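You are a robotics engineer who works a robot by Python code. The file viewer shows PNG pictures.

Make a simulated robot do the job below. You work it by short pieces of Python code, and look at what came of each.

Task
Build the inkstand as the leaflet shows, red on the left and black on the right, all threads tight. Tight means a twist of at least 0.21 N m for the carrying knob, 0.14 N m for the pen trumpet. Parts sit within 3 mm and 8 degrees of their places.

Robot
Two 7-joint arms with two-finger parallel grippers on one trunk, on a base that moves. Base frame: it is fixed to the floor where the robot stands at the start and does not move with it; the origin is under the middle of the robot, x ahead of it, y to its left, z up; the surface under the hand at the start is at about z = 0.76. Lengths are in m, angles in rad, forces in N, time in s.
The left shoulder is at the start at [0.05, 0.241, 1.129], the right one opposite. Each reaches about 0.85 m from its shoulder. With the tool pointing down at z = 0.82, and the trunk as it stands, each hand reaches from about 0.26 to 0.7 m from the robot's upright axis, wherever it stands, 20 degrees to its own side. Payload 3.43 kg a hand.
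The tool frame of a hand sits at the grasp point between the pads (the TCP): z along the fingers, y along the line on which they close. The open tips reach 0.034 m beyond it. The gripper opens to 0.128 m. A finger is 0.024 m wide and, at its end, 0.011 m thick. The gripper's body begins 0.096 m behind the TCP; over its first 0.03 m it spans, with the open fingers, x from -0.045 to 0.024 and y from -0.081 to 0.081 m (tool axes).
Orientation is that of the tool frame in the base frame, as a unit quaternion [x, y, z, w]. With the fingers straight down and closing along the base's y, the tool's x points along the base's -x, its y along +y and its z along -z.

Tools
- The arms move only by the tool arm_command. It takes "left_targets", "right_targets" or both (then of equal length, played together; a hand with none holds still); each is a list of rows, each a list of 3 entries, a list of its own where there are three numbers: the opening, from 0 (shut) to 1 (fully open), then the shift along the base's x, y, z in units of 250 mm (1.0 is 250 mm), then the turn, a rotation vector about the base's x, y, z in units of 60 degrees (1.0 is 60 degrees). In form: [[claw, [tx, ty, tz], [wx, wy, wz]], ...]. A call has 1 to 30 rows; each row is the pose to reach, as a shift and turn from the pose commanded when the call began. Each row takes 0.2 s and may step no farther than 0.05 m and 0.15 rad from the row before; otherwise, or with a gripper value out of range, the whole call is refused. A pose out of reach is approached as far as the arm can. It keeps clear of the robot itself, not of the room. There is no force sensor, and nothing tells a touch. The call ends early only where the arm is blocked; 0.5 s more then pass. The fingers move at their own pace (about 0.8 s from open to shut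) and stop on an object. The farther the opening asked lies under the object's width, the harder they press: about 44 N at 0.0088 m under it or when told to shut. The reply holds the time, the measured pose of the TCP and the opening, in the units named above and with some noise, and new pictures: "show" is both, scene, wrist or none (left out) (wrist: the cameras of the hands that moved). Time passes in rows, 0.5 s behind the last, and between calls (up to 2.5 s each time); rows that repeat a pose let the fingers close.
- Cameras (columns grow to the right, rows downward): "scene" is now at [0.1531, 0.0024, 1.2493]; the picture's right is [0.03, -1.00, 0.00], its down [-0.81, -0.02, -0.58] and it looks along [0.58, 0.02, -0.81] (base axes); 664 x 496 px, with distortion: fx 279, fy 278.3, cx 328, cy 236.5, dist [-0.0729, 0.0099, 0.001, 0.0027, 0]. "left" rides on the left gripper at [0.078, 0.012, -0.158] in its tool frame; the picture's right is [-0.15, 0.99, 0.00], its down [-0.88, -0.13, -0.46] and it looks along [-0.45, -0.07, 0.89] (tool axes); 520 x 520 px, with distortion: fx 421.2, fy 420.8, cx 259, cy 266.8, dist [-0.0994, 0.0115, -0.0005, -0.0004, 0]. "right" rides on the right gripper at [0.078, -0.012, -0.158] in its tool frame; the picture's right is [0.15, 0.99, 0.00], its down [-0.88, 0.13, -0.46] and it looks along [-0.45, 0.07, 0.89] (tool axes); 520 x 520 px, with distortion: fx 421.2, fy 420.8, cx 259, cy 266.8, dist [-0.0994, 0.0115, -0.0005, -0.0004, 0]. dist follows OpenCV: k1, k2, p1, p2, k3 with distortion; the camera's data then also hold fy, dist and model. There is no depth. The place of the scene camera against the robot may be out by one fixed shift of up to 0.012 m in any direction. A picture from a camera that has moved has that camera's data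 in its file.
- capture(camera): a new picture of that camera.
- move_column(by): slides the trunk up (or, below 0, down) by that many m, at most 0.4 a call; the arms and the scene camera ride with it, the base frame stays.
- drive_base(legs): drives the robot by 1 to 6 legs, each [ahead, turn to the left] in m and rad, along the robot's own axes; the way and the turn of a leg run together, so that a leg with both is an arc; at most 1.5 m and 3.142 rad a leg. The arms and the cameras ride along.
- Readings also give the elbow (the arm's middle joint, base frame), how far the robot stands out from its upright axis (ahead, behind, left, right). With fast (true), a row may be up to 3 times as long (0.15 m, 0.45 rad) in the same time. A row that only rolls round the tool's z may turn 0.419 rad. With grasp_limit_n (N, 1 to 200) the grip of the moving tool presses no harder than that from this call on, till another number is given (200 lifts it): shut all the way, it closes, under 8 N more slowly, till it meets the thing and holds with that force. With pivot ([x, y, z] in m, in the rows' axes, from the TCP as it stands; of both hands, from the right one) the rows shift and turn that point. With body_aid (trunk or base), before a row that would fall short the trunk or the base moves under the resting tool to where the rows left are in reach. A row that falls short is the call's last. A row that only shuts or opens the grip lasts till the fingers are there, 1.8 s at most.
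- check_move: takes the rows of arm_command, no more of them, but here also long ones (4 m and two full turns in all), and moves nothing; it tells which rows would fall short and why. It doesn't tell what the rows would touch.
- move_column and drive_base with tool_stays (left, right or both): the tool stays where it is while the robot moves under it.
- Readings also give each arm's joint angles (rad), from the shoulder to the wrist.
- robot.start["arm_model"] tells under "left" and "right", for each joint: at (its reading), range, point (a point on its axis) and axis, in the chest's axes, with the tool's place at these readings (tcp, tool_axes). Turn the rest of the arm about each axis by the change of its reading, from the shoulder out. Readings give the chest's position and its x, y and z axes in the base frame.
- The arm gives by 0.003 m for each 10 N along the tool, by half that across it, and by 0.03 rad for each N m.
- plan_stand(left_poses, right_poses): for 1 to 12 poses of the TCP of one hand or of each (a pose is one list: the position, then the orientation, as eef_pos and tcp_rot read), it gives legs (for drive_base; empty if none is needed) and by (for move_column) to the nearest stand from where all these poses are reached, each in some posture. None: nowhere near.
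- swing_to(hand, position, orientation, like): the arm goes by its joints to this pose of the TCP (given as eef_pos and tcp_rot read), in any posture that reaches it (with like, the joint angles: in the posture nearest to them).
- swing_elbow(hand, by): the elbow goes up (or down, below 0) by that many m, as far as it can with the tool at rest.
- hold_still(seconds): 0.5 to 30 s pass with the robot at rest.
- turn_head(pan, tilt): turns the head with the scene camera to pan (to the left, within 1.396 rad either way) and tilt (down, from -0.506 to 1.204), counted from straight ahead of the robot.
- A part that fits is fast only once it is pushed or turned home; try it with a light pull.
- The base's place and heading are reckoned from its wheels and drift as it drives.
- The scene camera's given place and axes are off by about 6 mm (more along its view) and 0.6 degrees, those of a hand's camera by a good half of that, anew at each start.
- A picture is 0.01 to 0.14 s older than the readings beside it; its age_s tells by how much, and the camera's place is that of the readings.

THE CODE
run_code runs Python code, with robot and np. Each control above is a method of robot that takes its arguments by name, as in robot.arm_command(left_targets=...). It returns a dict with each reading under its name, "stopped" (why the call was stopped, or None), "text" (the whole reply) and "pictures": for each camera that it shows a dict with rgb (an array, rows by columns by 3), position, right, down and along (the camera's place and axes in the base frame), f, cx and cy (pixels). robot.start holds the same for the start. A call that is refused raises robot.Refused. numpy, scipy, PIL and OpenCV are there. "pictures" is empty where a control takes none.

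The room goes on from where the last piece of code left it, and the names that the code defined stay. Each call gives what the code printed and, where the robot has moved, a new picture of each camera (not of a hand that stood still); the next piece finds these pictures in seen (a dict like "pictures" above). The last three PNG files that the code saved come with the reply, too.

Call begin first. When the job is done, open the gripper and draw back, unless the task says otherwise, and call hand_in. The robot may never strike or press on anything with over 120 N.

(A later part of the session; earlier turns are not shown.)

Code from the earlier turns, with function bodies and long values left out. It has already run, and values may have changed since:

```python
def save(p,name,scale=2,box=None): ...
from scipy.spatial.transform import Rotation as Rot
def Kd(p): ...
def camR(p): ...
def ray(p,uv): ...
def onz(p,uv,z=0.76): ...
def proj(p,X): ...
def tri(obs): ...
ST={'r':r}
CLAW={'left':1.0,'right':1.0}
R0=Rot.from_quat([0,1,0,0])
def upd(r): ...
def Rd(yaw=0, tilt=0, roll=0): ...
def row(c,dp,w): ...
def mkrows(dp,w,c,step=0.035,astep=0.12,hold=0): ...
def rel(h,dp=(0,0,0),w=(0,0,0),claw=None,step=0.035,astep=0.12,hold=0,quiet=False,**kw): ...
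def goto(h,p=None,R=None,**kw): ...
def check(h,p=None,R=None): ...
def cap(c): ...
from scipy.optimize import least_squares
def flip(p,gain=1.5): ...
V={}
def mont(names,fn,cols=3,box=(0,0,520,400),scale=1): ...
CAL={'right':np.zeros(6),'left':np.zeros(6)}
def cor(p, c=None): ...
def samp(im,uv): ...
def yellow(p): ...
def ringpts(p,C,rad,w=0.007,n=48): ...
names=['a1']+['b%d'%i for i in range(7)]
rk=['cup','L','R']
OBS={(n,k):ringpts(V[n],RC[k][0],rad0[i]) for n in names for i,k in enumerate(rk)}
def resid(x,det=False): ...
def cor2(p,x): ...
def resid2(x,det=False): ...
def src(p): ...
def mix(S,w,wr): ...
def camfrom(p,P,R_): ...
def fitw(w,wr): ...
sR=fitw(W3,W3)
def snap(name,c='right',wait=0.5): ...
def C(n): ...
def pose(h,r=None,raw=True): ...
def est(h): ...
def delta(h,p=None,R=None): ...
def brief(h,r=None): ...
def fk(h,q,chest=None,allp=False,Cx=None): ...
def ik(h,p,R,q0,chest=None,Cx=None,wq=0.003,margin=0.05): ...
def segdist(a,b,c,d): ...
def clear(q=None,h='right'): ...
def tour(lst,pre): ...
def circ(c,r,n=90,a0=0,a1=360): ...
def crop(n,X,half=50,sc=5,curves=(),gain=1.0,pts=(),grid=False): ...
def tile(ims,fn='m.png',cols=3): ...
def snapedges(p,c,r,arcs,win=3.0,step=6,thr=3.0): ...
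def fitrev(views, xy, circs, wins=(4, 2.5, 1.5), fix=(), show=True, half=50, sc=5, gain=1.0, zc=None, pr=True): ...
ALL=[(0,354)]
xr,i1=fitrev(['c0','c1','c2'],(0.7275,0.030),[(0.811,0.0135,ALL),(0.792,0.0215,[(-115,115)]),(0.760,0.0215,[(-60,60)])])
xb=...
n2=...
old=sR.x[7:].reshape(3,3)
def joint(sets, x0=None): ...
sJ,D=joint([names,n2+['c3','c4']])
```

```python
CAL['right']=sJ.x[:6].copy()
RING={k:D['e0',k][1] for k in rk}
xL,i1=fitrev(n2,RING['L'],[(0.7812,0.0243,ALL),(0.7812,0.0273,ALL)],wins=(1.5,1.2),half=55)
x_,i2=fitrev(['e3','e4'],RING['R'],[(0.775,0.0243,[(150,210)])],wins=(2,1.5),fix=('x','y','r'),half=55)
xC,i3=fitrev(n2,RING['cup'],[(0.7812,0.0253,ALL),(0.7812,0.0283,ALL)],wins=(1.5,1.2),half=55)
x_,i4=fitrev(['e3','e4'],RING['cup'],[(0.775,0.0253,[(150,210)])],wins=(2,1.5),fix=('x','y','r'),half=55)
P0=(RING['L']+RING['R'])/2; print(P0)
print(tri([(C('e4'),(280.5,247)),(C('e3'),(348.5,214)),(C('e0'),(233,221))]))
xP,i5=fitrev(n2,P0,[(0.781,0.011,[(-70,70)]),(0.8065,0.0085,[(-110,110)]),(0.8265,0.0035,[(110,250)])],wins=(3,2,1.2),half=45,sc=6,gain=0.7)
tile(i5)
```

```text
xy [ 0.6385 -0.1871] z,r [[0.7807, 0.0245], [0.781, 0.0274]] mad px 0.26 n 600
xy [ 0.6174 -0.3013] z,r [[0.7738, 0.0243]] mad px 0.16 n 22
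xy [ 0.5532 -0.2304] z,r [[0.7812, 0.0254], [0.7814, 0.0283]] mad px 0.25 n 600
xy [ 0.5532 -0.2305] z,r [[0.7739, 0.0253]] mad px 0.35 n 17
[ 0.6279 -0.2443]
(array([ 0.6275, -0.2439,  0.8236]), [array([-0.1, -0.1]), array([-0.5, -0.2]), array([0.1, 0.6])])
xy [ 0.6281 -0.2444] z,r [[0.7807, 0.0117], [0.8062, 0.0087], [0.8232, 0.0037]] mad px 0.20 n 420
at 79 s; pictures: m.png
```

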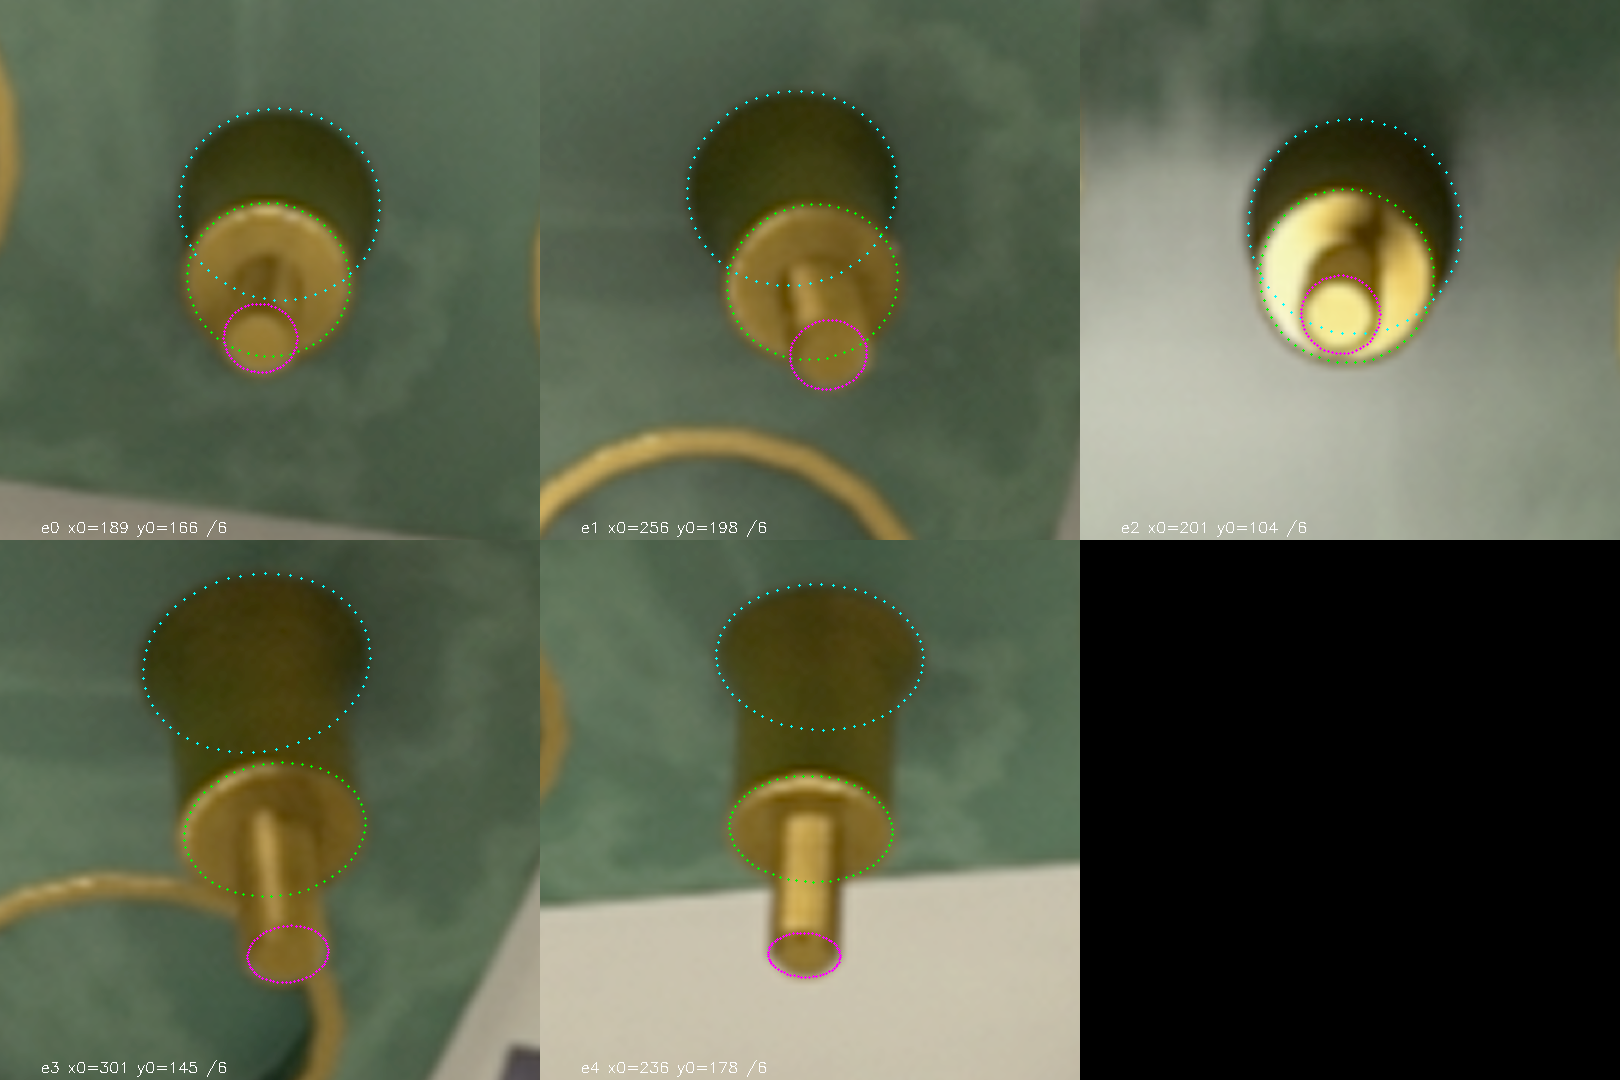

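```python
SL=tri([(C('e4'),(438.5,86.5)),(C('e1'),(195.5,65)),(C('e0'),(395.5,113))]);SR=tri([(C('e0'),(100.5,66)),(C('e2'),(356.5,266.5)),(C('e1'),(175,334)),(C('e4'),(105.5,133))])
print(SL,SR)
xSL,i1=fitrev(['e0','e1','e4'],SL[0][:2],[(SL[0][2],0.0026,[(100,260)]),(0.781,0.003,[(-70,70)])],wins=(2,1.2),half=20,sc=10,gain=0.8)
xSR,i2=fitrev(['e0','e1','e2','e3','e4'],SR[0][:2],[(SR[0][2],0.0026,[(100,260)]),(0.781,0.003,[(-70,70)])],wins=(2,1.2),half=20,sc=10,gain=0.8)
tile(i1+i2,'m1.png',4)
goto('right',(0.55,-0.15,0.95),Rd(-30,10))
n3=tour([((0.47,-0.05,0.95),Rd(-20,0)),((0.48,-0.01,0.93),Rd(-100,10)),((0.42,0.05,0.93),Rd(-60,0)),((0.42,0.12,0.92),Rd(0,0)),((0.53,0.2,0.92),Rd(30,10)),((0.55,0.22,0.92),Rd(-40,0)),((0.34,0.22,0.92),Rd(-85,0))],'f')
mont(n3,'m.png')
```

```text
(array([ 0.5702, -0.1401,  0.7892]), [array([-0.1,  0. ]), array([ 0., -0.]), array([ 0.1, -0. ])]) (array([ 0.5368, -0.3216,  0.7879]), [array([ 0.3, -0. ]), array([-0.1, -0.1]), array([ 0.2, -0.6]), array([-1.2,  0.5])])
xy [ 0.57 -0.14] z,r [[0.7901, 0.0019], [0.7815, 0.0029]] mad px 0.07 n 153
xy [ 0.5365 -0.321 ] z,r [[0.79, 0.002], [0.782, 0.0027]] mad px 0.22 n 255
right t 79.9 pos [ 0.5505 -0.1495  0.9507] yaw -30.02 tilt 9.80 roll 0.19 gap 0.128 q [1.527, 1.311, -1.543, 2.265, -1.752, 1.621, -1.229] chest z 1.1886 
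right t 81.3 pos [ 0.4695 -0.051   0.95  ] yaw -20.20 tilt 0.27 roll -0.34 gap 0.128 q [1.541, 1.014, -1.538, 2.313, -1.578, 1.595, -1.052] chest z 1.1853 
   clear ([np.float64(0.185), np.float64(0.185), np.float64(0.406)], array([ 0.499 , -0.3485,  1.1805]))
right t 84.4 pos [ 0.4813 -0.0091  0.9286] yaw -100.19 tilt 10.11 roll 0.02 gap 0.128 q [1.51, 0.73, -1.585, 2.066, -1.571, 1.707, 0.387] chest z 1.1847 
   clear ([np.float64(0.238), np.float64(0.238), np.float64(0.454)], array([ 0.5301, -0.2664,  1.1696]))
right t 86.5 pos [0.4188 0.0488 0.9301] yaw -59.80 tilt -0.10 roll 0.16 gap 0.128 q [1.478, 0.604, -1.546, 2.206, -1.651, 1.592, -0.058] chest z 1.1847 
   clear ([np.float64(0.265), np.float64(0.266), np.float64(0.511)], array([ 0.536 , -0.228 ,  1.1604]))
right t 89.1 pos [0.4192 0.1213 0.9218] yaw -0.19 tilt 0.23 roll -0.26 gap 0.128 q [1.492, 0.365, -1.593, 1.958, -1.66, 1.557, -1.105] chest z 1.1891 
   clear ([np.float64(0.325), np.float64(0.332), np.float64(0.583)], array([ 0.5344, -0.1553,  1.1653]))
right t 90.8 pos [0.5326 0.1991 0.9213] yaw 29.93 tilt 9.70 roll 0.22 gap 0.128 q [1.527, 0.25, -1.625, 1.543, -1.77, 1.443, -1.915] chest z 1.1891 
   clear ([np.float64(0.351), np.float64(0.367), np.float64(0.643)], array([ 0.5279, -0.1201,  1.1747]))
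right t 93.5 pos [0.5488 0.2198 0.9179] yaw -39.92 tilt -0.16 roll -0.27 gap 0.128 q [1.478, 0.106, -1.541, 1.18, -1.658, 1.557, -0.932] chest z 1.1891 
   clear ([np.float64(0.372), np.float64(0.4), np.float64(0.678)], array([ 0.5127, -0.078 ,  1.161 ]))
right t 95.7 pos [0.3397 0.2188 0.9183] yaw -85.18 tilt 0.09 roll 0.38 gap 0.128 q [1.431, -0.035, -1.557, 1.702, -1.712, 1.613, 0.517] chest z 1.1891 
   clear ([np.float64(0.388), np.float64(0.432), np.float64(0.692)], array([ 0.4916, -0.0398,  1.1463]))
at 96 s; pictures: scene, right, m1.png, m.png
```

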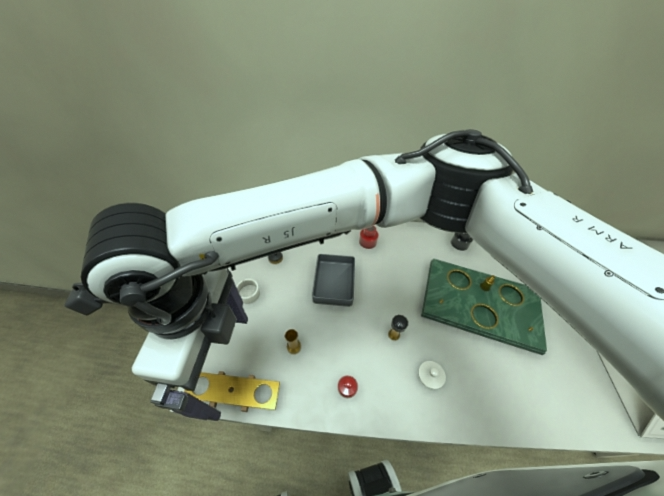

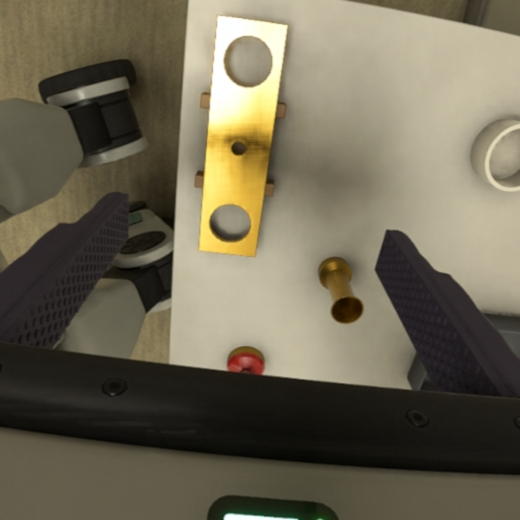

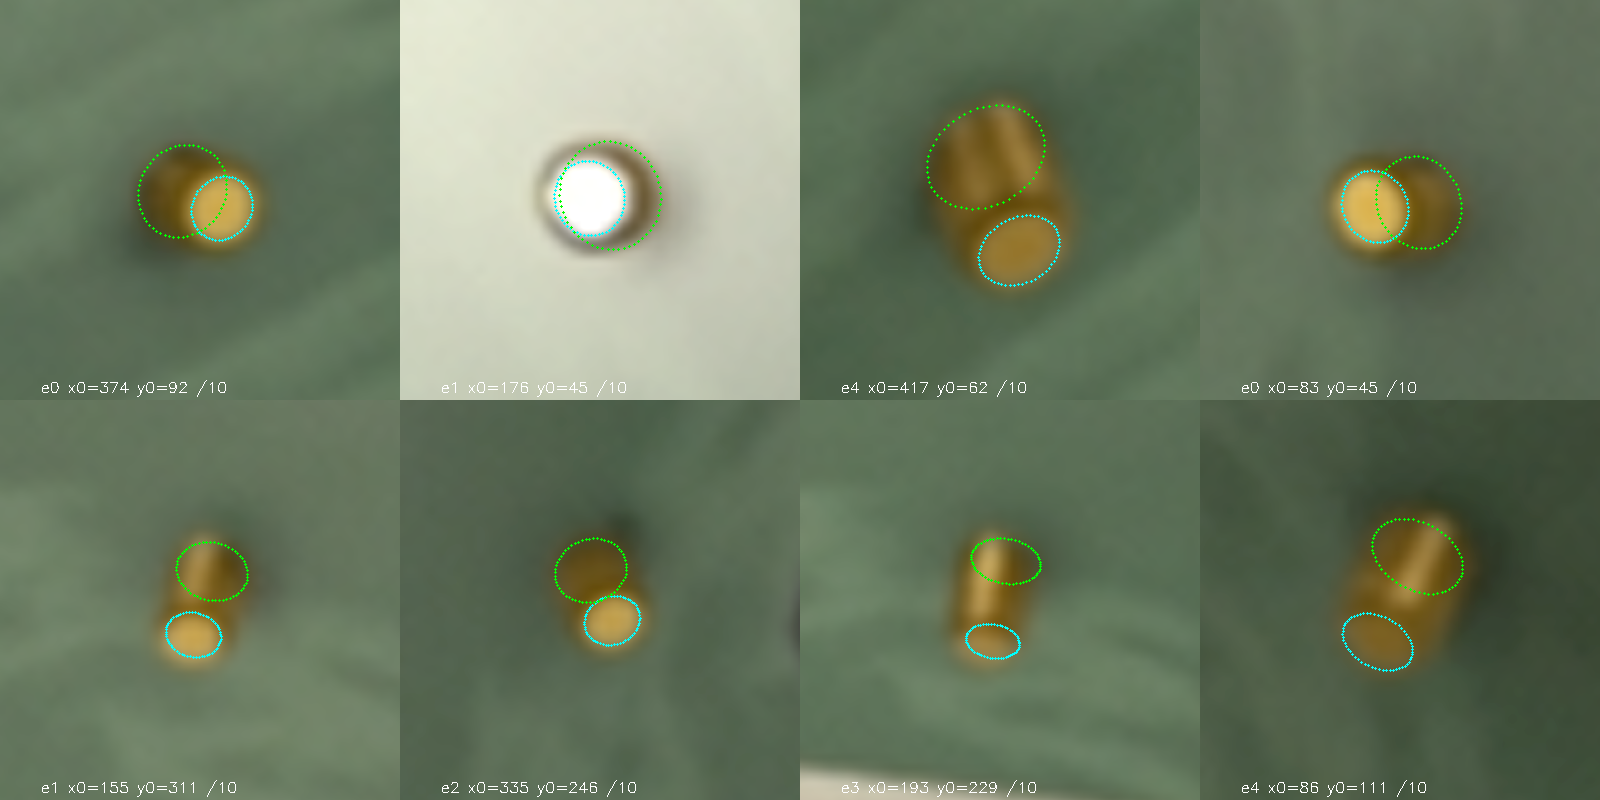

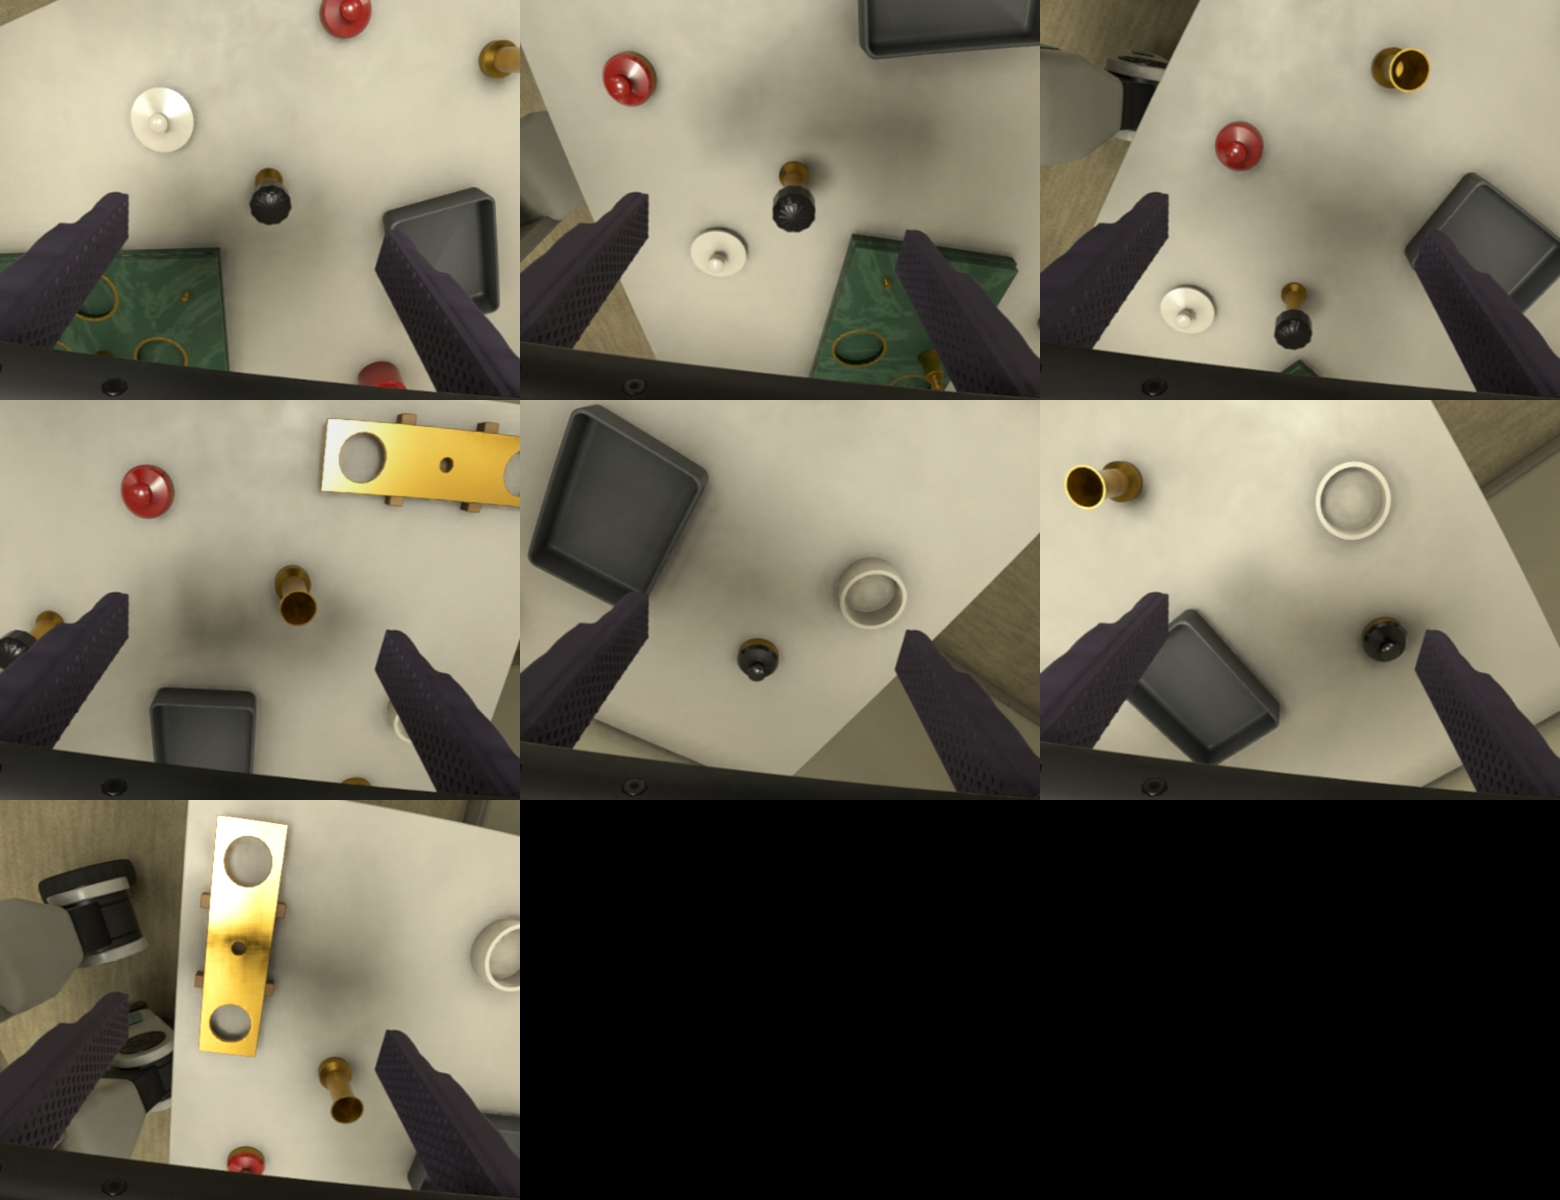

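```python
print(onz(C('c4'),[(120,274),(250,281),(370,287)],0.761),onz(C('c0'),[(120,284),(370,294)],0.761))
def toolcam(p):
    # the picture with its camera in the tool frame
    return cor(camfrom(p,np.zeros(3),Rot.identity()))
tc=toolcam(V['f0'])
for nm,uv in dict(l1=(128,195),l2=(128,237),r1=(386,230),r2=(376,269)).items():
    v=ray(tc,uv); y=-0.064 if nm[0]=='l' else 0.064
    print(nm,tc['position']+v*(y-tc['position'][1])/v[1])
xr,_=fitrev(['c0','c1','c2'],xr[:2],[(0.812,0.0149,ALL),(0.7915,0.0237,[(-115,115)]),(0.7615,0.0239,[(-60,60)])],show=False)
xb,_=fitrev(['c3','c4'],xb[:2],[(0.812,0.0149,[(90,270)]),(0.7915,0.0237,[(-115,115)]),(0.7615,0.0239,[(-60,60)])],show=False)
goto('right',(0.50,0.08,0.94),Rd(-30,5))
goto('right',(xr[0]-0.015,xr[1],0.875),Rd(0,15),claw=0.65)
p=snap('g0')
x_,ims=fitrev(['g0'],xr[:2],[(0.812,0.0149,ALL),(0.7915,0.0237,[(-115,115)]),(0.7615,0.0239,[(-60,60)])],fix=('z','r'),half=60)
tile(ims)
```

```text
[[ 0.8516 -0.3243  0.761 ]
 [ 0.8402 -0.2019  0.761 ]
 [ 0.8296 -0.0889  0.761 ]] [[ 0.8283 -0.0797  0.761 ]
 [ 0.8054  0.1502  0.761 ]]
l1 [ 0.0122 -0.064   0.0316]
l2 [-0.0103 -0.064   0.032 ]
r1 [0.0125 0.064  0.0308]
r2 [-0.0086  0.064   0.0286]
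xy [0.7294 0.0304] z,r [[0.8117, 0.0149], [0.7904, 0.0239], [0.7614, 0.0248]] mad px 0.36 n 354
xy [ 0.7694 -0.2116] z,r [[0.8131, 0.0147], [0.7919, 0.0237], [0.7623, 0.0239]] mad px 0.07 n 182
right t 98.6 pos [0.4978 0.0817 0.9406] yaw -30.12 tilt 5.22 roll 0.05 gap 0.128 q [1.529, 0.522, -1.567, 1.916, -1.676, 1.63, -0.785] chest z 1.1891 
right t 100.7 pos [0.7163 0.0285 0.8748] yaw 0.12 tilt 14.83 roll -0.38 gap 0.0833 q [1.457, 0.637, -1.669, 1.401, -1.887, 1.314, -1.874] chest z 1.1891 
xy [0.7291 0.0297] z,r [[0.812, 0.0149], [0.7915, 0.0237], [0.7615, 0.0239]] mad px 0.16 n 118
at 101 s; pictures: scene, right, m.png
```

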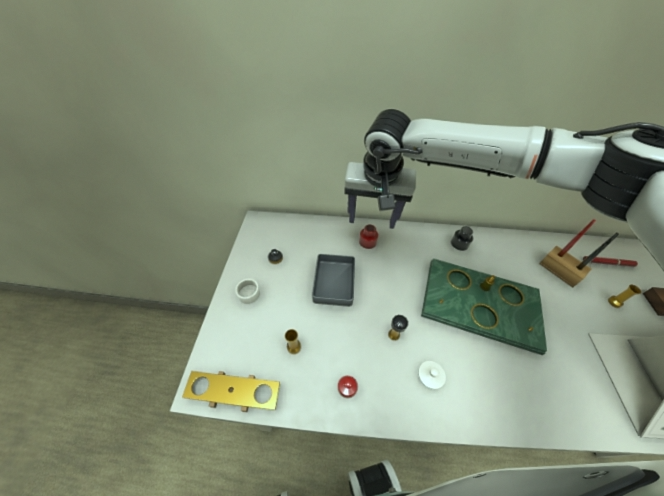

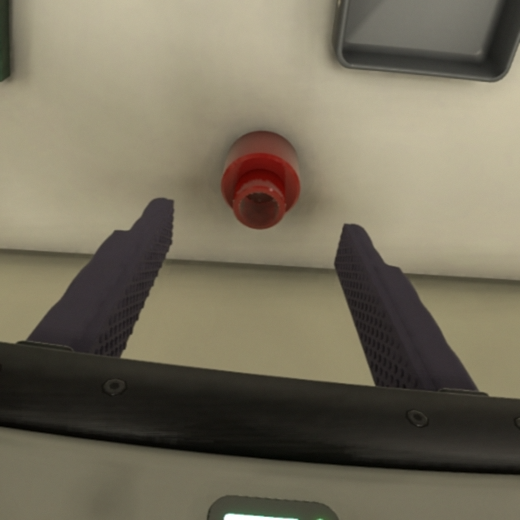

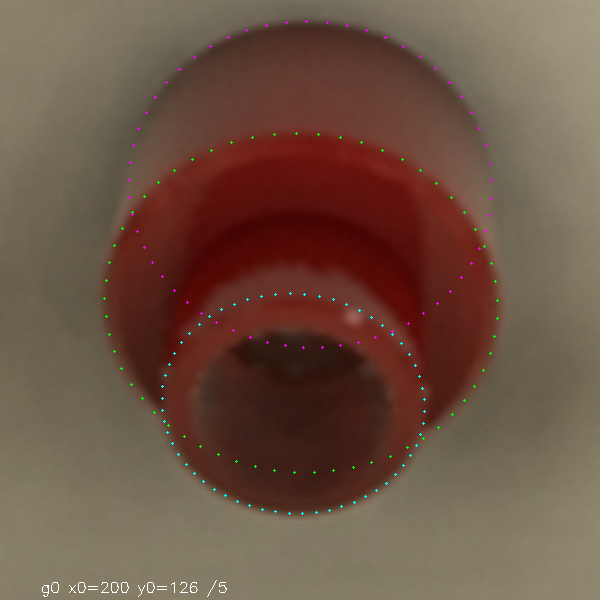

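```python
WELL=[(0.812,0.0149,ALL),(0.7915,0.0237,[(-115,115)]),(0.7615,0.0239,[(-60,60)])]
Rfix=V['g0']['R']; Pfix=V['g0']['P']
def relmeas():
    p=snap('tmp'); c=cor(camfrom(p,Pfix,Rfix))
    x_,_=fitrev([c],(0.7291,0.0297),WELL,fix=('z','r'),show=False,pr=False,wins=(6,3,1.5))
    return -(x_[:2]-[0.7291,0.0297])*1000,(p['P']-Pfix)*1000,np.degrees((p['R']*Rfix.inv()).as_rotvec())
cum=np.zeros(3)
for d in [(0,0,0),(-0.5,0,0),(-0.5,0,0),(-1,0,0),(-1,0,0),(0.5,0,0),(0.5,0,0),(0,0.5,0),(0,0.5,0),(0,1,0),(0,-0.5,0),(0,-0.5,0)]:
    rel('right',np.array(d)/1000,quiet=True); cum+=d
    a,b,c=relmeas(); print(cum,'cam',np.round(a,2),'read',np.round(b,2),np.round(c,2))
```

```text
[0. 0. 0.] cam [-0.08  0.11] read [-0.08  0.05  0.03] [-0.  0. -0.]
[-0.5  0.   0. ] cam [-0.03  0.09] read [-0.08  0.03  0.05] [ 0. -0. -0.]
[-1.  0.  0.] cam [-0.04  0.07] read [-0.08  0.03  0.03] [ 0.  0. -0.]
[-2.  0.  0.] cam [-0.61  0.93] read [-1.66  1.18  1.38] [ 0.09 -0.01  0.02]
[-3.  0.  0.] cam [-0.63  0.89] read [-1.64  1.18  1.35] [ 0.09 -0.01  0.02]
[-2.5  0.   0. ] cam [-0.65  0.93] read [-1.67  1.18  1.35] [ 0.09 -0.01  0.02]
[-2.  0.  0.] cam [0.31 1.17] read [-0.1   0.92  1.18] [0.03 0.01 0.03]
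[-2.   0.5  0. ] cam [-0.71  0.97] read [-1.46  1.03  1.37] [0.03 0.   0.05]
[-2.  1.  0.] cam [-0.69  0.94] read [-1.4   1.21  1.39] [ 0.08 -0.01  0.06]
[-2.  2.  0.] cam [-0.46  2.14] read [-0.67  2.51  0.3 ] [ 0.05  0.01 -0.01]
[-2.   1.5  0. ] cam [-0.41  2.1 ] read [-0.53  2.52  0.56] [ 0.07 -0.02 -0.01]
[-2.  1.  0.] cam [-0.26  2.06] read [-0.71  2.41  0.91] [0.05 0.03 0.03]
at 112 s; pictures: scene
```

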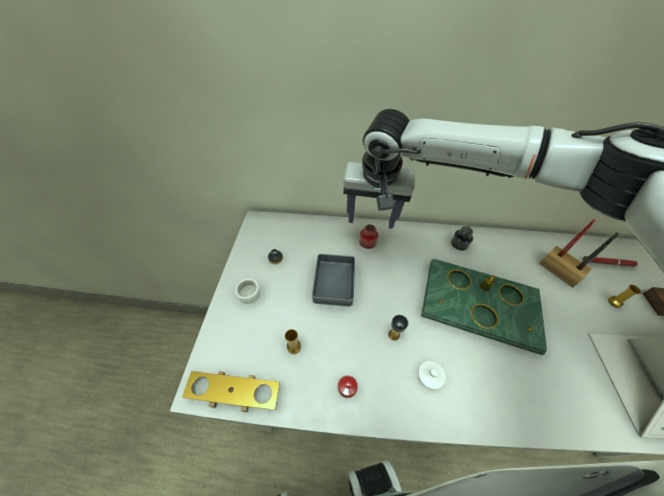

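```python
CMD={'right':list(est('right'))}; LOG=[]
def brief(h,r=None):
    r=ST['r']; p,R=est(h)
    e=(R*R0.inv()).as_euler('ZYX',degrees=True)
    s=''
    if h in CMD: s='err mm %s deg %s'%(np.round((p-CMD[h][0])*1000,1),np.round(np.degrees((R*CMD[h][1].inv()).as_rotvec()),2))
    print(h[0],'t',r['time'],p,'ypr %.1f %.1f %.1f'%(e[0],-e[1],e[2]),s,'gap',r[h+'_finger_gap'],'q',r[h+'_joint angles'],'STOP '+str(r['stopped']) if r['stopped'] else '')
def send(h,poses,claws=None,**kw):
    # poses: list of absolute (P,R) in the commanded frame
    P0_,R0_=CMD[h]
    claws=[CLAW[h]]*len(poses) if claws is None else claws
    rows=[row(c,P-P0_,(R*R0_.inv()).as_rotvec()) for c,(P,R) in zip(claws,poses)]
    r=upd(robot.arm_command(**{h+'_targets':rows},**kw)); CLAW[h]=claws[-1]
    if r['stopped'] or 'short' in r['text']:
        print('!!',r['stopped'],r['text'][:300]); CMD[h]=list(est(h)); r['bad']=True
    else: CMD[h]=[np.array(poses[-1][0],float),poses[-1][1]]; r['bad']=False
    return r
def rel(h,dp=(0,0,0),w=(0,0,0),claw=None,step=0.035,astep=0.12,hold=0,quiet=False,free=False,**kw):
    if h not in CMD: CMD[h]=list(est(h))
    if claw is not None: CLAW[h]=claw
    dp=np.array(dp,float);w=np.array(w,float); P0_,R0_=CMD[h]
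    n=int(max(1,np.ceil(np.linalg.norm(dp)/step),np.ceil(np.linalg.norm(w)/astep)))
    poses=[(P0_+dp*i/n,Rot.from_rotvec(w*i/n)*R0_) for i in range(1,n+1)]; poses+=[poses[-1]]*hold
    ch=min(29,max(1,int(2.8/max(1e-6,np.linalg.norm(w)/n))))
    for i in range(0,len(poses),ch):
        r=send(h,poses[i:i+ch],**kw)
        if r['bad']: break
    if free and not r['bad']:
        p,R=est(h); LOG.append(np.r_[p-CMD[h][0],(R*CMD[h][1].inv()).as_rotvec()])
    if not quiet: brief(h)
    return r
def delta(h,p=None,R=None):
    p0,Rc=CMD[h] if h in CMD else est(h)
    dp=np.zeros(3) if p is None else np.array(p,float)-p0
    w=np.zeros(3) if R is None else (R*Rc.inv()).as_rotvec()
    return dp,w
def rebias(h='right'):
    m=np.mean(LOG,0); print('bias',m*1000,'sd',np.std(LOG,0)*1000,len(LOG))
    CMD[h]=[CMD[h][0]+m[:3],Rot.from_rotvec(m[3:])*CMD[h][1]]
    for l in LOG: l-=m
rng=np.random.default_rng(0)
Pc=np.array([0.714,0.03,0.885])
for i in range(10):
    goto('right',Pc+rng.uniform(-0.012,0.012,3),Rot.from_rotvec(rng.uniform(-0.04,0.04,3))*Rd(0,15),free=True,hold=1)
rebias()
```

```text
r t 112.1 [0.7158 0.0242 0.8746] ypr 2.4 13.4 -1.9 err mm [-1.5 -0.3  0.6] deg [0.31 0.13 0.01] gap 0.0833 q [1.461, 0.628, -1.67, 1.374, -1.861, 1.335, -1.936] 
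r t 112.9 [0.7157 0.035  0.8873] ypr -2.7 13.4 2.1 err mm [-0.9 -0.5  1.3] deg [0.07 0.12 0.06] gap 0.0833 q [1.466, 0.639, -1.639, 1.391, -1.847, 1.323, -1.857] 
r t 113.4 [0.7223 0.0176 0.8914] ypr 0.3 13.2 -1.2 err mm [-0.3 -1.2  0.9] deg [ 0.31  0.18 -0.16] gap 0.0833 q [1.484, 0.649, -1.651, 1.374, -1.838, 1.36, -1.936] 
r t 114.3 [0.709  0.027  0.8754] ypr 0.9 14.3 -1.5 err mm [-0.2 -1.2  1.7] deg [ 0.24 -0.09 -0.19] gap 0.0833 q [1.459, 0.637, -1.67, 1.419, -1.885, 1.339, -1.871] 
r t 115.3 [0.7172 0.0264 0.8984] ypr -0.0 14.2 2.3 err mm [ 0.4 -0.8  1.5] deg [ 0.01 -0.07 -0.15] gap 0.0833 q [1.482, 0.682, -1.632, 1.438, -1.847, 1.323, -1.904] 
r t 115.9 [0.7187 0.0259 0.8762] ypr -1.1 15.0 1.0 err mm [ 0.1 -1.4 -0. ] deg [-0.02 -0.11  0.04] gap 0.0833 q [1.45, 0.654, -1.655, 1.407, -1.888, 1.3, -1.869] 
r t 116.7 [0.7134 0.0374 0.8952] ypr -0.7 14.9 -0.4 err mm [-0.2 -1.9 -0.2] deg [ 0.27 -0.26 -0.02] gap 0.0833 q [1.485, 0.62, -1.648, 1.407, -1.874, 1.363, -1.852] 
r t 117.5 [0.7166 0.0256 0.8826] ypr -0.1 16.5 2.2 err mm [ 0.4 -0.5  0.2] deg [ 0.37 -0.22 -0.04] gap 0.0833 q [1.456, 0.691, -1.651, 1.471, -1.913, 1.283, -1.857] 
r t 118.2 [0.7039 0.0365 0.8914] ypr -2.0 13.6 -1.1 err mm [-0.2 -1.4 -0.5] deg [ 0.15 -0.27 -0.25] gap 0.0833 q [1.48, 0.613, -1.648, 1.414, -1.861, 1.388, -1.819] 
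r t 118.9 [0.7091 0.0205 0.8826] ypr -2.5 16.1 1.5 err mm [-1.  -1.1 -1.2] deg [ 0.07  0.14 -0.03] gap 0.0833 q [1.457, 0.696, -1.655, 1.496, -1.918, 1.312, -1.796] 
bias [-0.3369 -1.0298  0.4341  3.0638 -0.8005 -1.2765] sd [0.5733 0.4813 0.9009 2.3015 2.8803 1.7616] 10
at 119 s; pictures: scene, right
```

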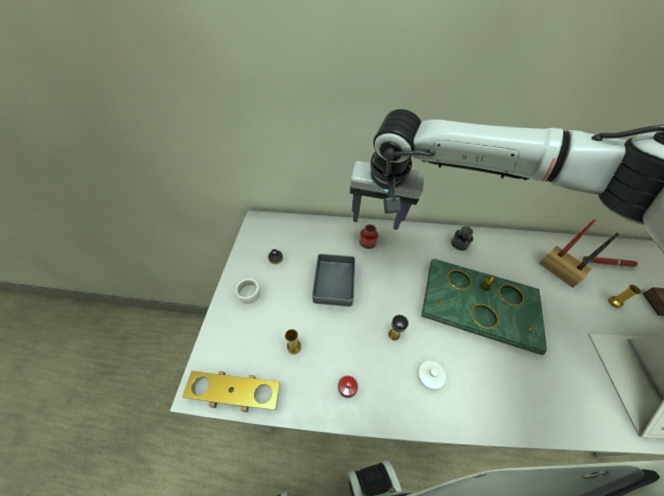

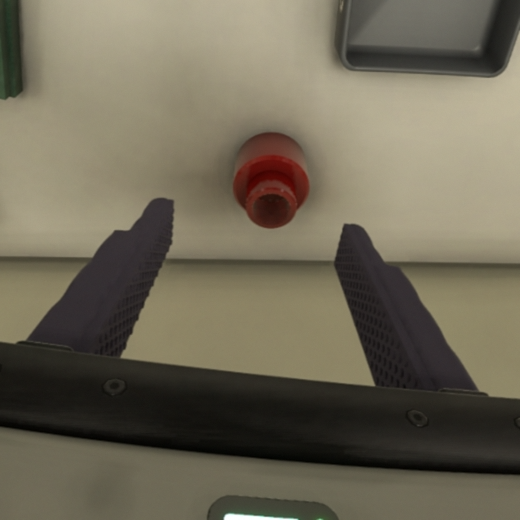

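```python
goto('right',(0.7221,0.030,0.86),Rd(0,15))
goto('right',(0.7221,0.030,0.808),Rd(0,15),step=0.015)
p=snap('g1')
rel('right',claw=0.0,hold=2,grasp_limit_n=20)
p=snap('g2'); brief('right')
x1,i1=fitrev(['g1'],xr[:2],WELL,fix=('z','r'),half=75,sc=4)
x2,i2=fitrev(['g2'],xr[:2],WELL,fix=('z','r'),half=75,sc=4)
tile(i1+i2)
```

```text
r t 119.5 [0.7223 0.0294 0.8597] ypr 0.1 14.9 -0.2 err mm [ 0.2 -0.6 -0.3] deg [-0.18  0.07  0.03] gap 0.0833 q [1.424, 0.621, -1.665, 1.358, -1.904, 1.283, -1.892] 
r t 120.8 [0.7214 0.031  0.8072] ypr 0.1 15.1 -0.0 err mm [-0.7  1.  -0.8] deg [-0.03 -0.06  0.05] gap 0.0833 q [1.337, 0.581, -1.691, 1.281, -1.953, 1.185, -1.887] 
r t 124.2 [0.7218 0.0305 0.8073] ypr 0.1 15.1 -0.0 err mm [-0.3  0.5 -0.7] deg [-0.04 -0.11  0.05] gap 0.0466 q [1.337, 0.583, -1.691, 1.283, -1.955, 1.185, -1.885] 
r t 124.7 [0.7218 0.0305 0.8073] ypr 0.1 15.1 -0.0 err mm [-0.3  0.5 -0.7] deg [-0.04 -0.11  0.05] gap 0.0466 q [1.337, 0.583, -1.691, 1.283, -1.955, 1.185, -1.885] 
xy [0.729  0.0298] z,r [[0.812, 0.0149], [0.7915, 0.0237], [0.7615, 0.0239]] mad px 0.37 n 119
xy [0.7288 0.0307] z,r [[0.812, 0.0149], [0.7915, 0.0237], [0.7615, 0.0239]] mad px 0.35 n 113
at 125 s; pictures: scene, right, m.png
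```

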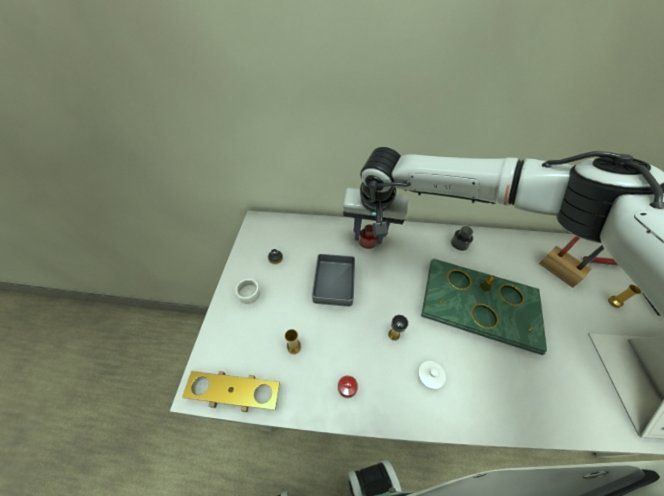

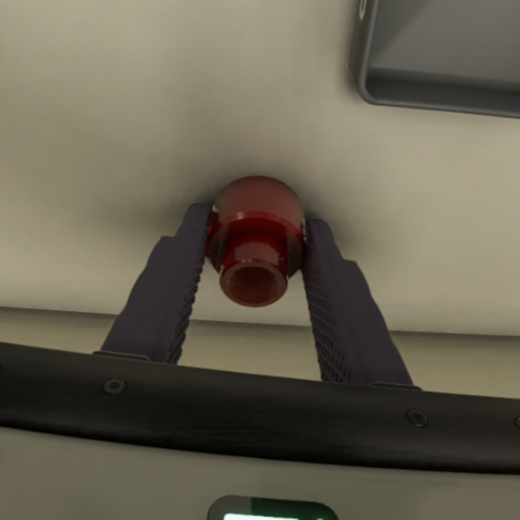

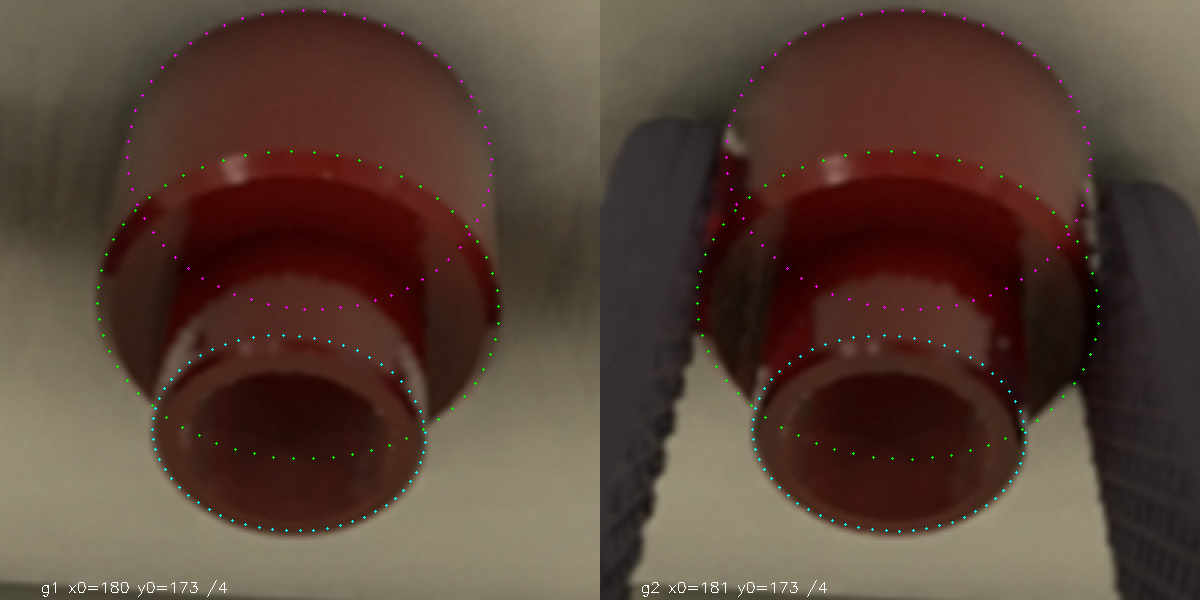

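```python
def inhand(n,X):
    p=V[n]; return p['R'].inv().apply(np.array(X)-p['P']), p['R'].inv().apply([0,0,1])
OFF,UP=inhand('g2',(x2[0],x2[1],0.7615)); print(OFF,UP)
def place(X,R,**kw): return goto('right',np.array(X)-R.apply(OFF),R,**kw)
rel('right',(0,0,0.03),step=0.01)
rel('right',(-0.03,0,0.06),step=0.025)
place((0.66,-0.10,0.86),Rd(-50,15),step=0.03)
LP=np.r_[xL[:2]]
place((LP[0],LP[1],0.83),Rd(-100,15),step=0.03)
place((LP[0],LP[1],0.80),Rd(-100,15),step=0.015)
p=snap('g3')
def heldcurves(p,circs,z0):
    R_=p['R']; up=R_.apply(UP); b=p['P']+R_.apply(OFF)
    ex=np.cross(up,[1,0,0]);ex/=np.linalg.norm(ex);ey=np.cross(up,ex);a=np.linspace(0,2*np.pi,60)[:,None]
    return [b+up*(c[0]-z0)+c[1]*(np.cos(a)*ex+np.sin(a)*ey) for c in circs]
tile([crop('g3',(LP[0],LP[1],0.80),100,5,heldcurves(p,WELL,0.7615)+[circ((LP[0],LP[1],0.781),0.0274)])])
```

```text
[0.0052 0.0003 0.0461] [-0.2601 -0.0011 -0.9656]
r t 125.7 [0.7223 0.0318 0.8383] ypr 0.1 15.0 -0.1 err mm [0.2 1.8 0.3] deg [-0.08 -0.03  0.03] gap 0.0466 q [1.407, 0.604, -1.703, 1.332, -1.909, 1.232, -1.88] 
r t 126.7 [0.692  0.0308 0.8983] ypr -0.0 15.0 -0.1 err mm [-0.1  0.8  0.3] deg [-0.07 -0.05 -0.03] gap 0.0466 q [1.506, 0.675, -1.67, 1.536, -1.876, 1.367, -1.789] 
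r t 128.7 [ 0.657  -0.0947  0.9041] ypr -49.8 14.9 -0.0 err mm [ 1.7  0.2 -1.7] deg [0.04 0.05 0.18] gap 0.0466 q [1.492, 0.932, -1.641, 1.754, -1.861, 1.59, -0.993] 
r t 130.7 [ 0.6399 -0.1805  0.8749] ypr -100.1 15.1 0.0 err mm [ 0.5 -0.2 -0.9] deg [-0.08  0.01 -0.15] gap 0.0466 q [1.408, 1.073, -1.627, 1.672, -1.758, 1.63, -0.339] 
r t 131.4 [ 0.6405 -0.1798  0.8447] ypr -99.8 15.1 0.1 err mm [ 1.   0.5 -1.1] deg [-0.11 -0.05  0.19] gap 0.0466 q [1.353, 1.051, -1.644, 1.641, -1.791, 1.566, -0.337]
at 132 s; pictures: scene, right, m.png
```

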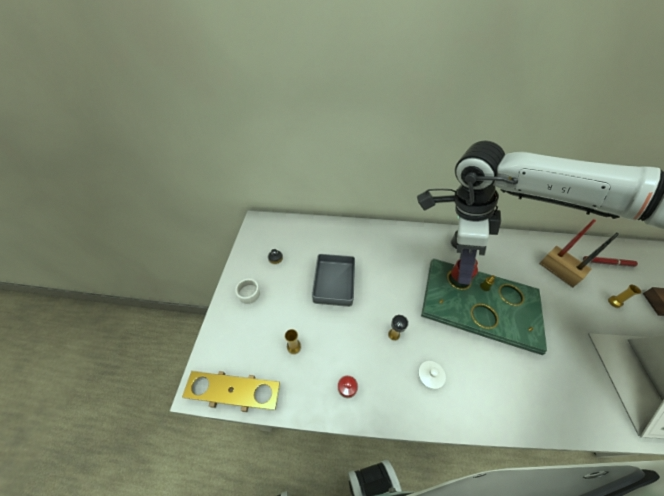

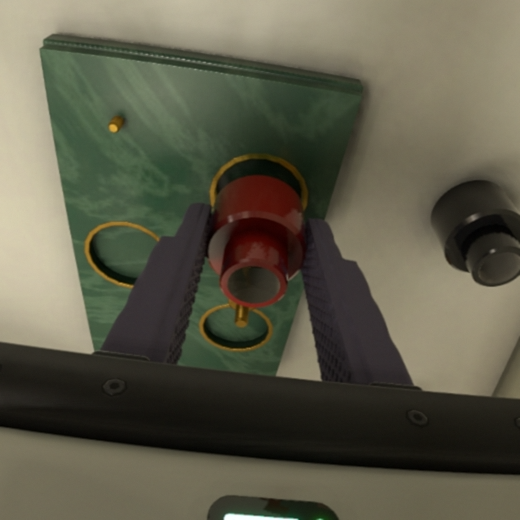

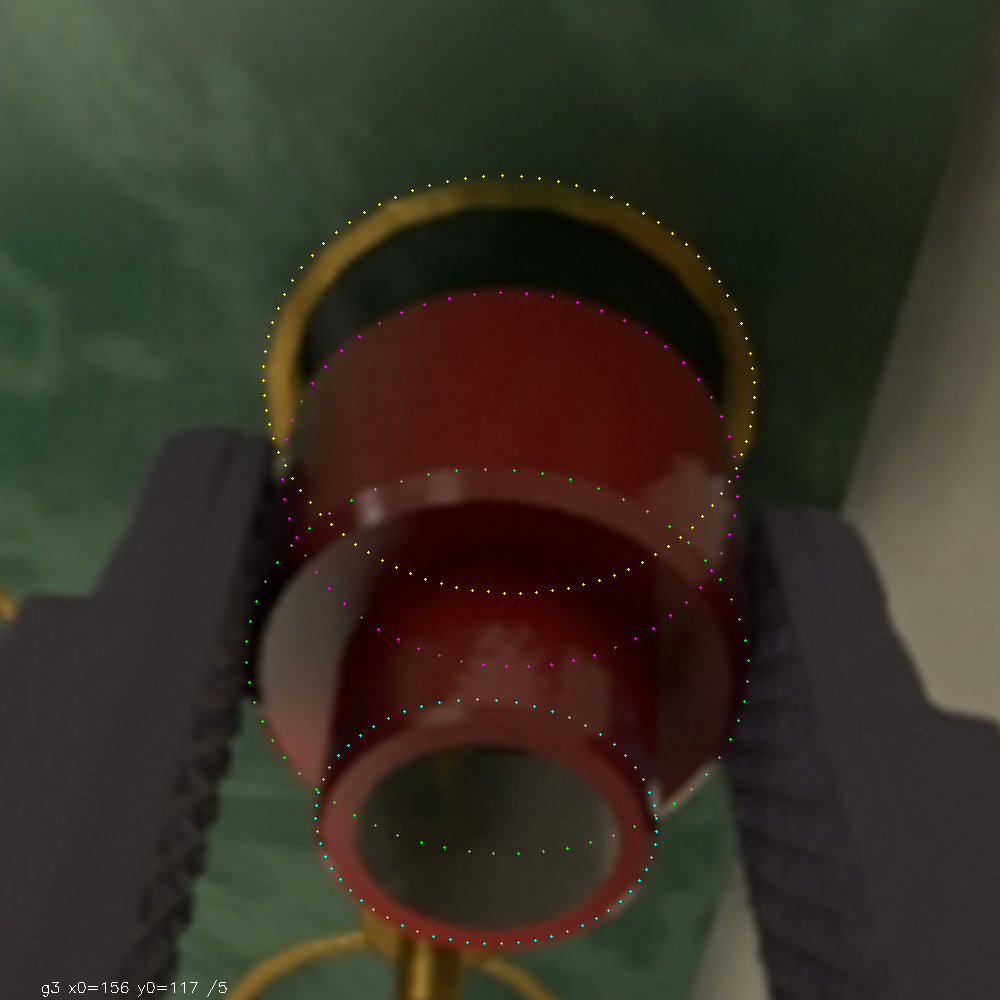

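```python
def heldpos(p): return p['P']+p['R'].apply(OFF)
def ringerr(name,cxy,rin,rout,arc=75):
    p=V[name]
    x_,_=fitrev([name],cxy,[(0.781,rout,[(-arc,arc)])],fix=('z','r'),show=False,pr=False,wins=(2.5,1.5))
    b=heldpos(p); return b,x_[:2]
def servo(meas,tol=0.00035,n=8,ztarget=None):
    for i in range(n):
        snap('tmp'); b,t=meas('tmp'); e=t-b[:2]
        print('  held',b,'target',t,'err mm',np.round(e*1000,2))
        if np.linalg.norm(e)<tol: return True
        if i<n-1: rel('right',(e[0]*0.8,e[1]*0.8,0 if ztarget is None else 0.5*(ztarget-b[2])),quiet=True)
    return False
place((LP[0],LP[1],0.7845),Rd(-100,15),step=0.008)
servo(lambda n:ringerr(n,LP,0.0245,0.0274))
p=V['tmp']
tile([crop('tmp',(LP[0],LP[1],0.79),80,6,heldcurves(p,WELL,0.7615)[2:]+[circ((LP[0],LP[1],0.781),0.0274)],gain=0.7)])
```

```text
r t 132.8 [ 0.6399 -0.1795  0.8297] ypr -99.9 15.0 0.0 err mm [ 0.4  0.8 -0.7] deg [-0.03 -0.02  0.12] gap 0.0466 q [1.325, 1.04, -1.653, 1.623, -1.805, 1.532, -0.335] 
  held [ 0.6389 -0.1867  0.7836] target [ 0.6387 -0.1873] err mm [-0.22 -0.57]
  held [ 0.6389 -0.1866  0.7836] target [ 0.6387 -0.1873] err mm [-0.24 -0.65]
  held [ 0.638  -0.1882  0.7836] target [ 0.6386 -0.1876] err mm [0.62 0.52]
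  held [ 0.6389 -0.1876  0.7843] target [ 0.6384 -0.1873] err mm [-0.44  0.32]
  held [ 0.6388 -0.187   0.7841] target [ 0.6386 -0.1878] err mm [-0.28 -0.72]
  held [ 0.6371 -0.1865  0.7833] target [ 0.6378 -0.1867] err mm [ 0.73 -0.25]
  held [ 0.6391 -0.1878  0.7838] target [ 0.6386 -0.1877] err mm [-0.5   0.09]
  held [ 0.6392 -0.1875  0.7838] target [ 0.6388 -0.1875] err mm [-0.47  0.01]
at 140 s; pictures: scene, right, m.png
```

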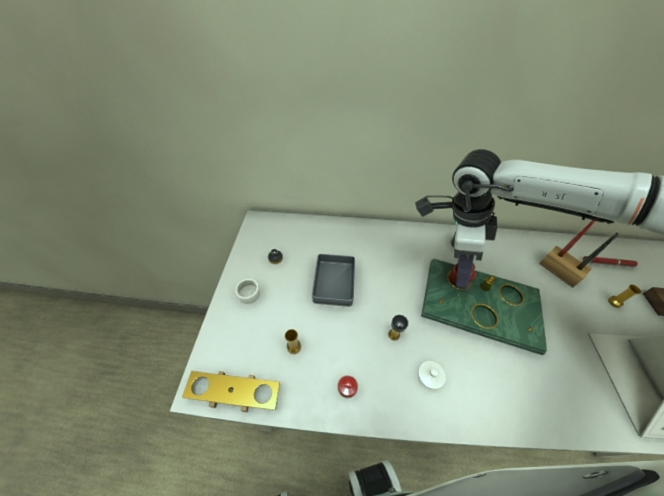

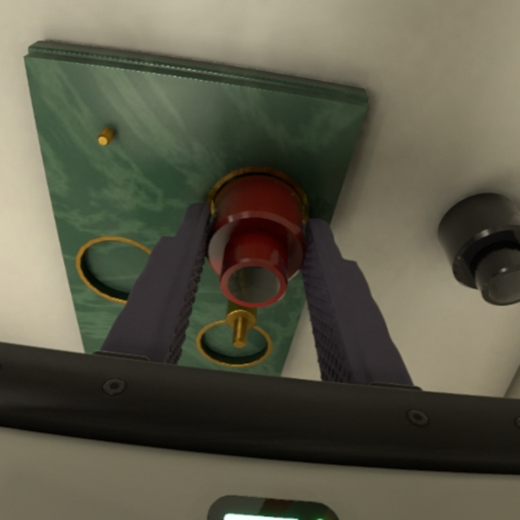

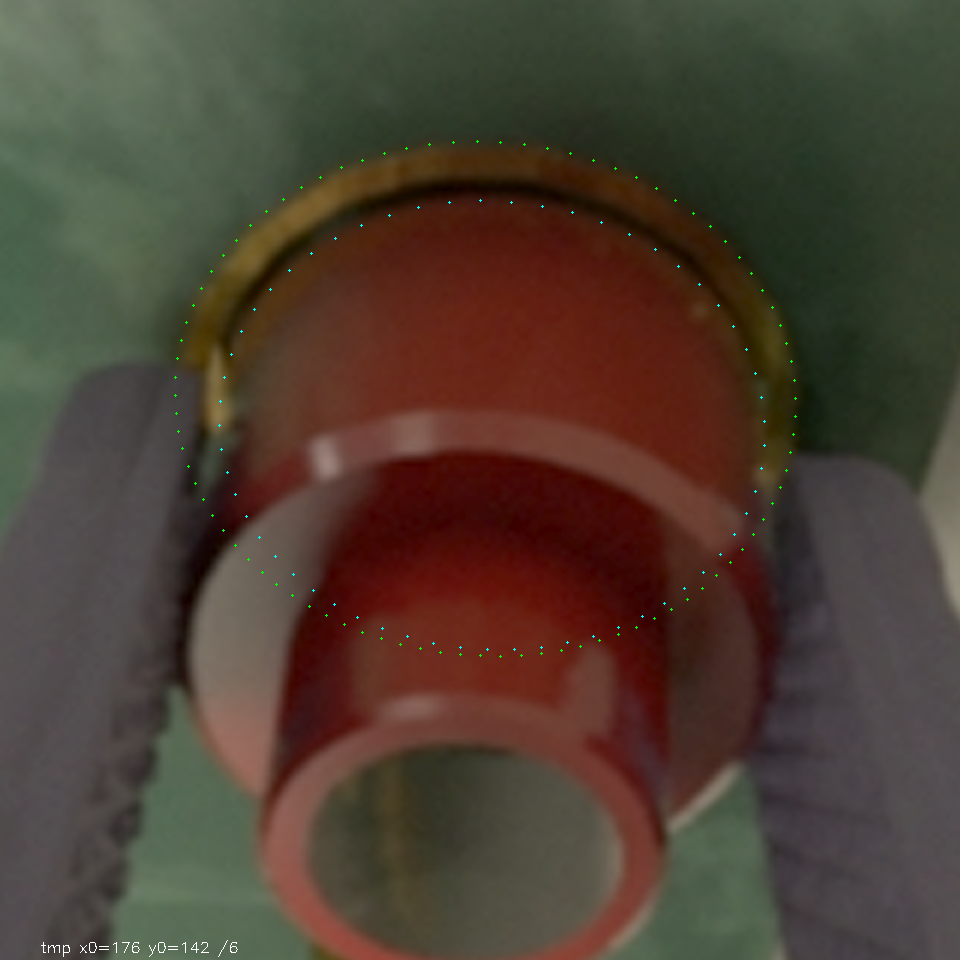

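```python
def heldnow():
    P,R_=est('right'); return P+R_.apply(OFF)
def heldcmd():
    P,R_=CMD['right']; return P+R_.apply(OFF)
def down(d,n=1,dxy=(0,0)):
    for i in range(n):
        rel('right',(dxy[0],dxy[1],-d),step=0.0015,quiet=True)
        h,c=heldnow(),heldcmd(); print('  held',h,'cmd',c,'lag mm',np.round((h-c)*1000,1),'gap',ST['r']['right_finger_gap'])
down(0.003,1,(-0.0002,0)); down(0.003,1)
p=snap('tmp')
tile([crop('tmp',(LP[0],LP[1],0.79),80,6,heldcurves(p,WELL,0.7615)+[circ((LP[0],LP[1],0.781),0.0274)],gain=0.7)])
```

```text
held [ 0.6379 -0.1864  0.7803] cmd [ 0.6381 -0.1882  0.7815] lag mm [-0.2  1.7 -1.2] gap 0.0466
  held [ 0.6377 -0.1874  0.7777] cmd [ 0.6381 -0.1882  0.7785] lag mm [-0.4  0.7 -0.8] gap 0.0466
at 142 s; pictures: scene, right, m.png
```

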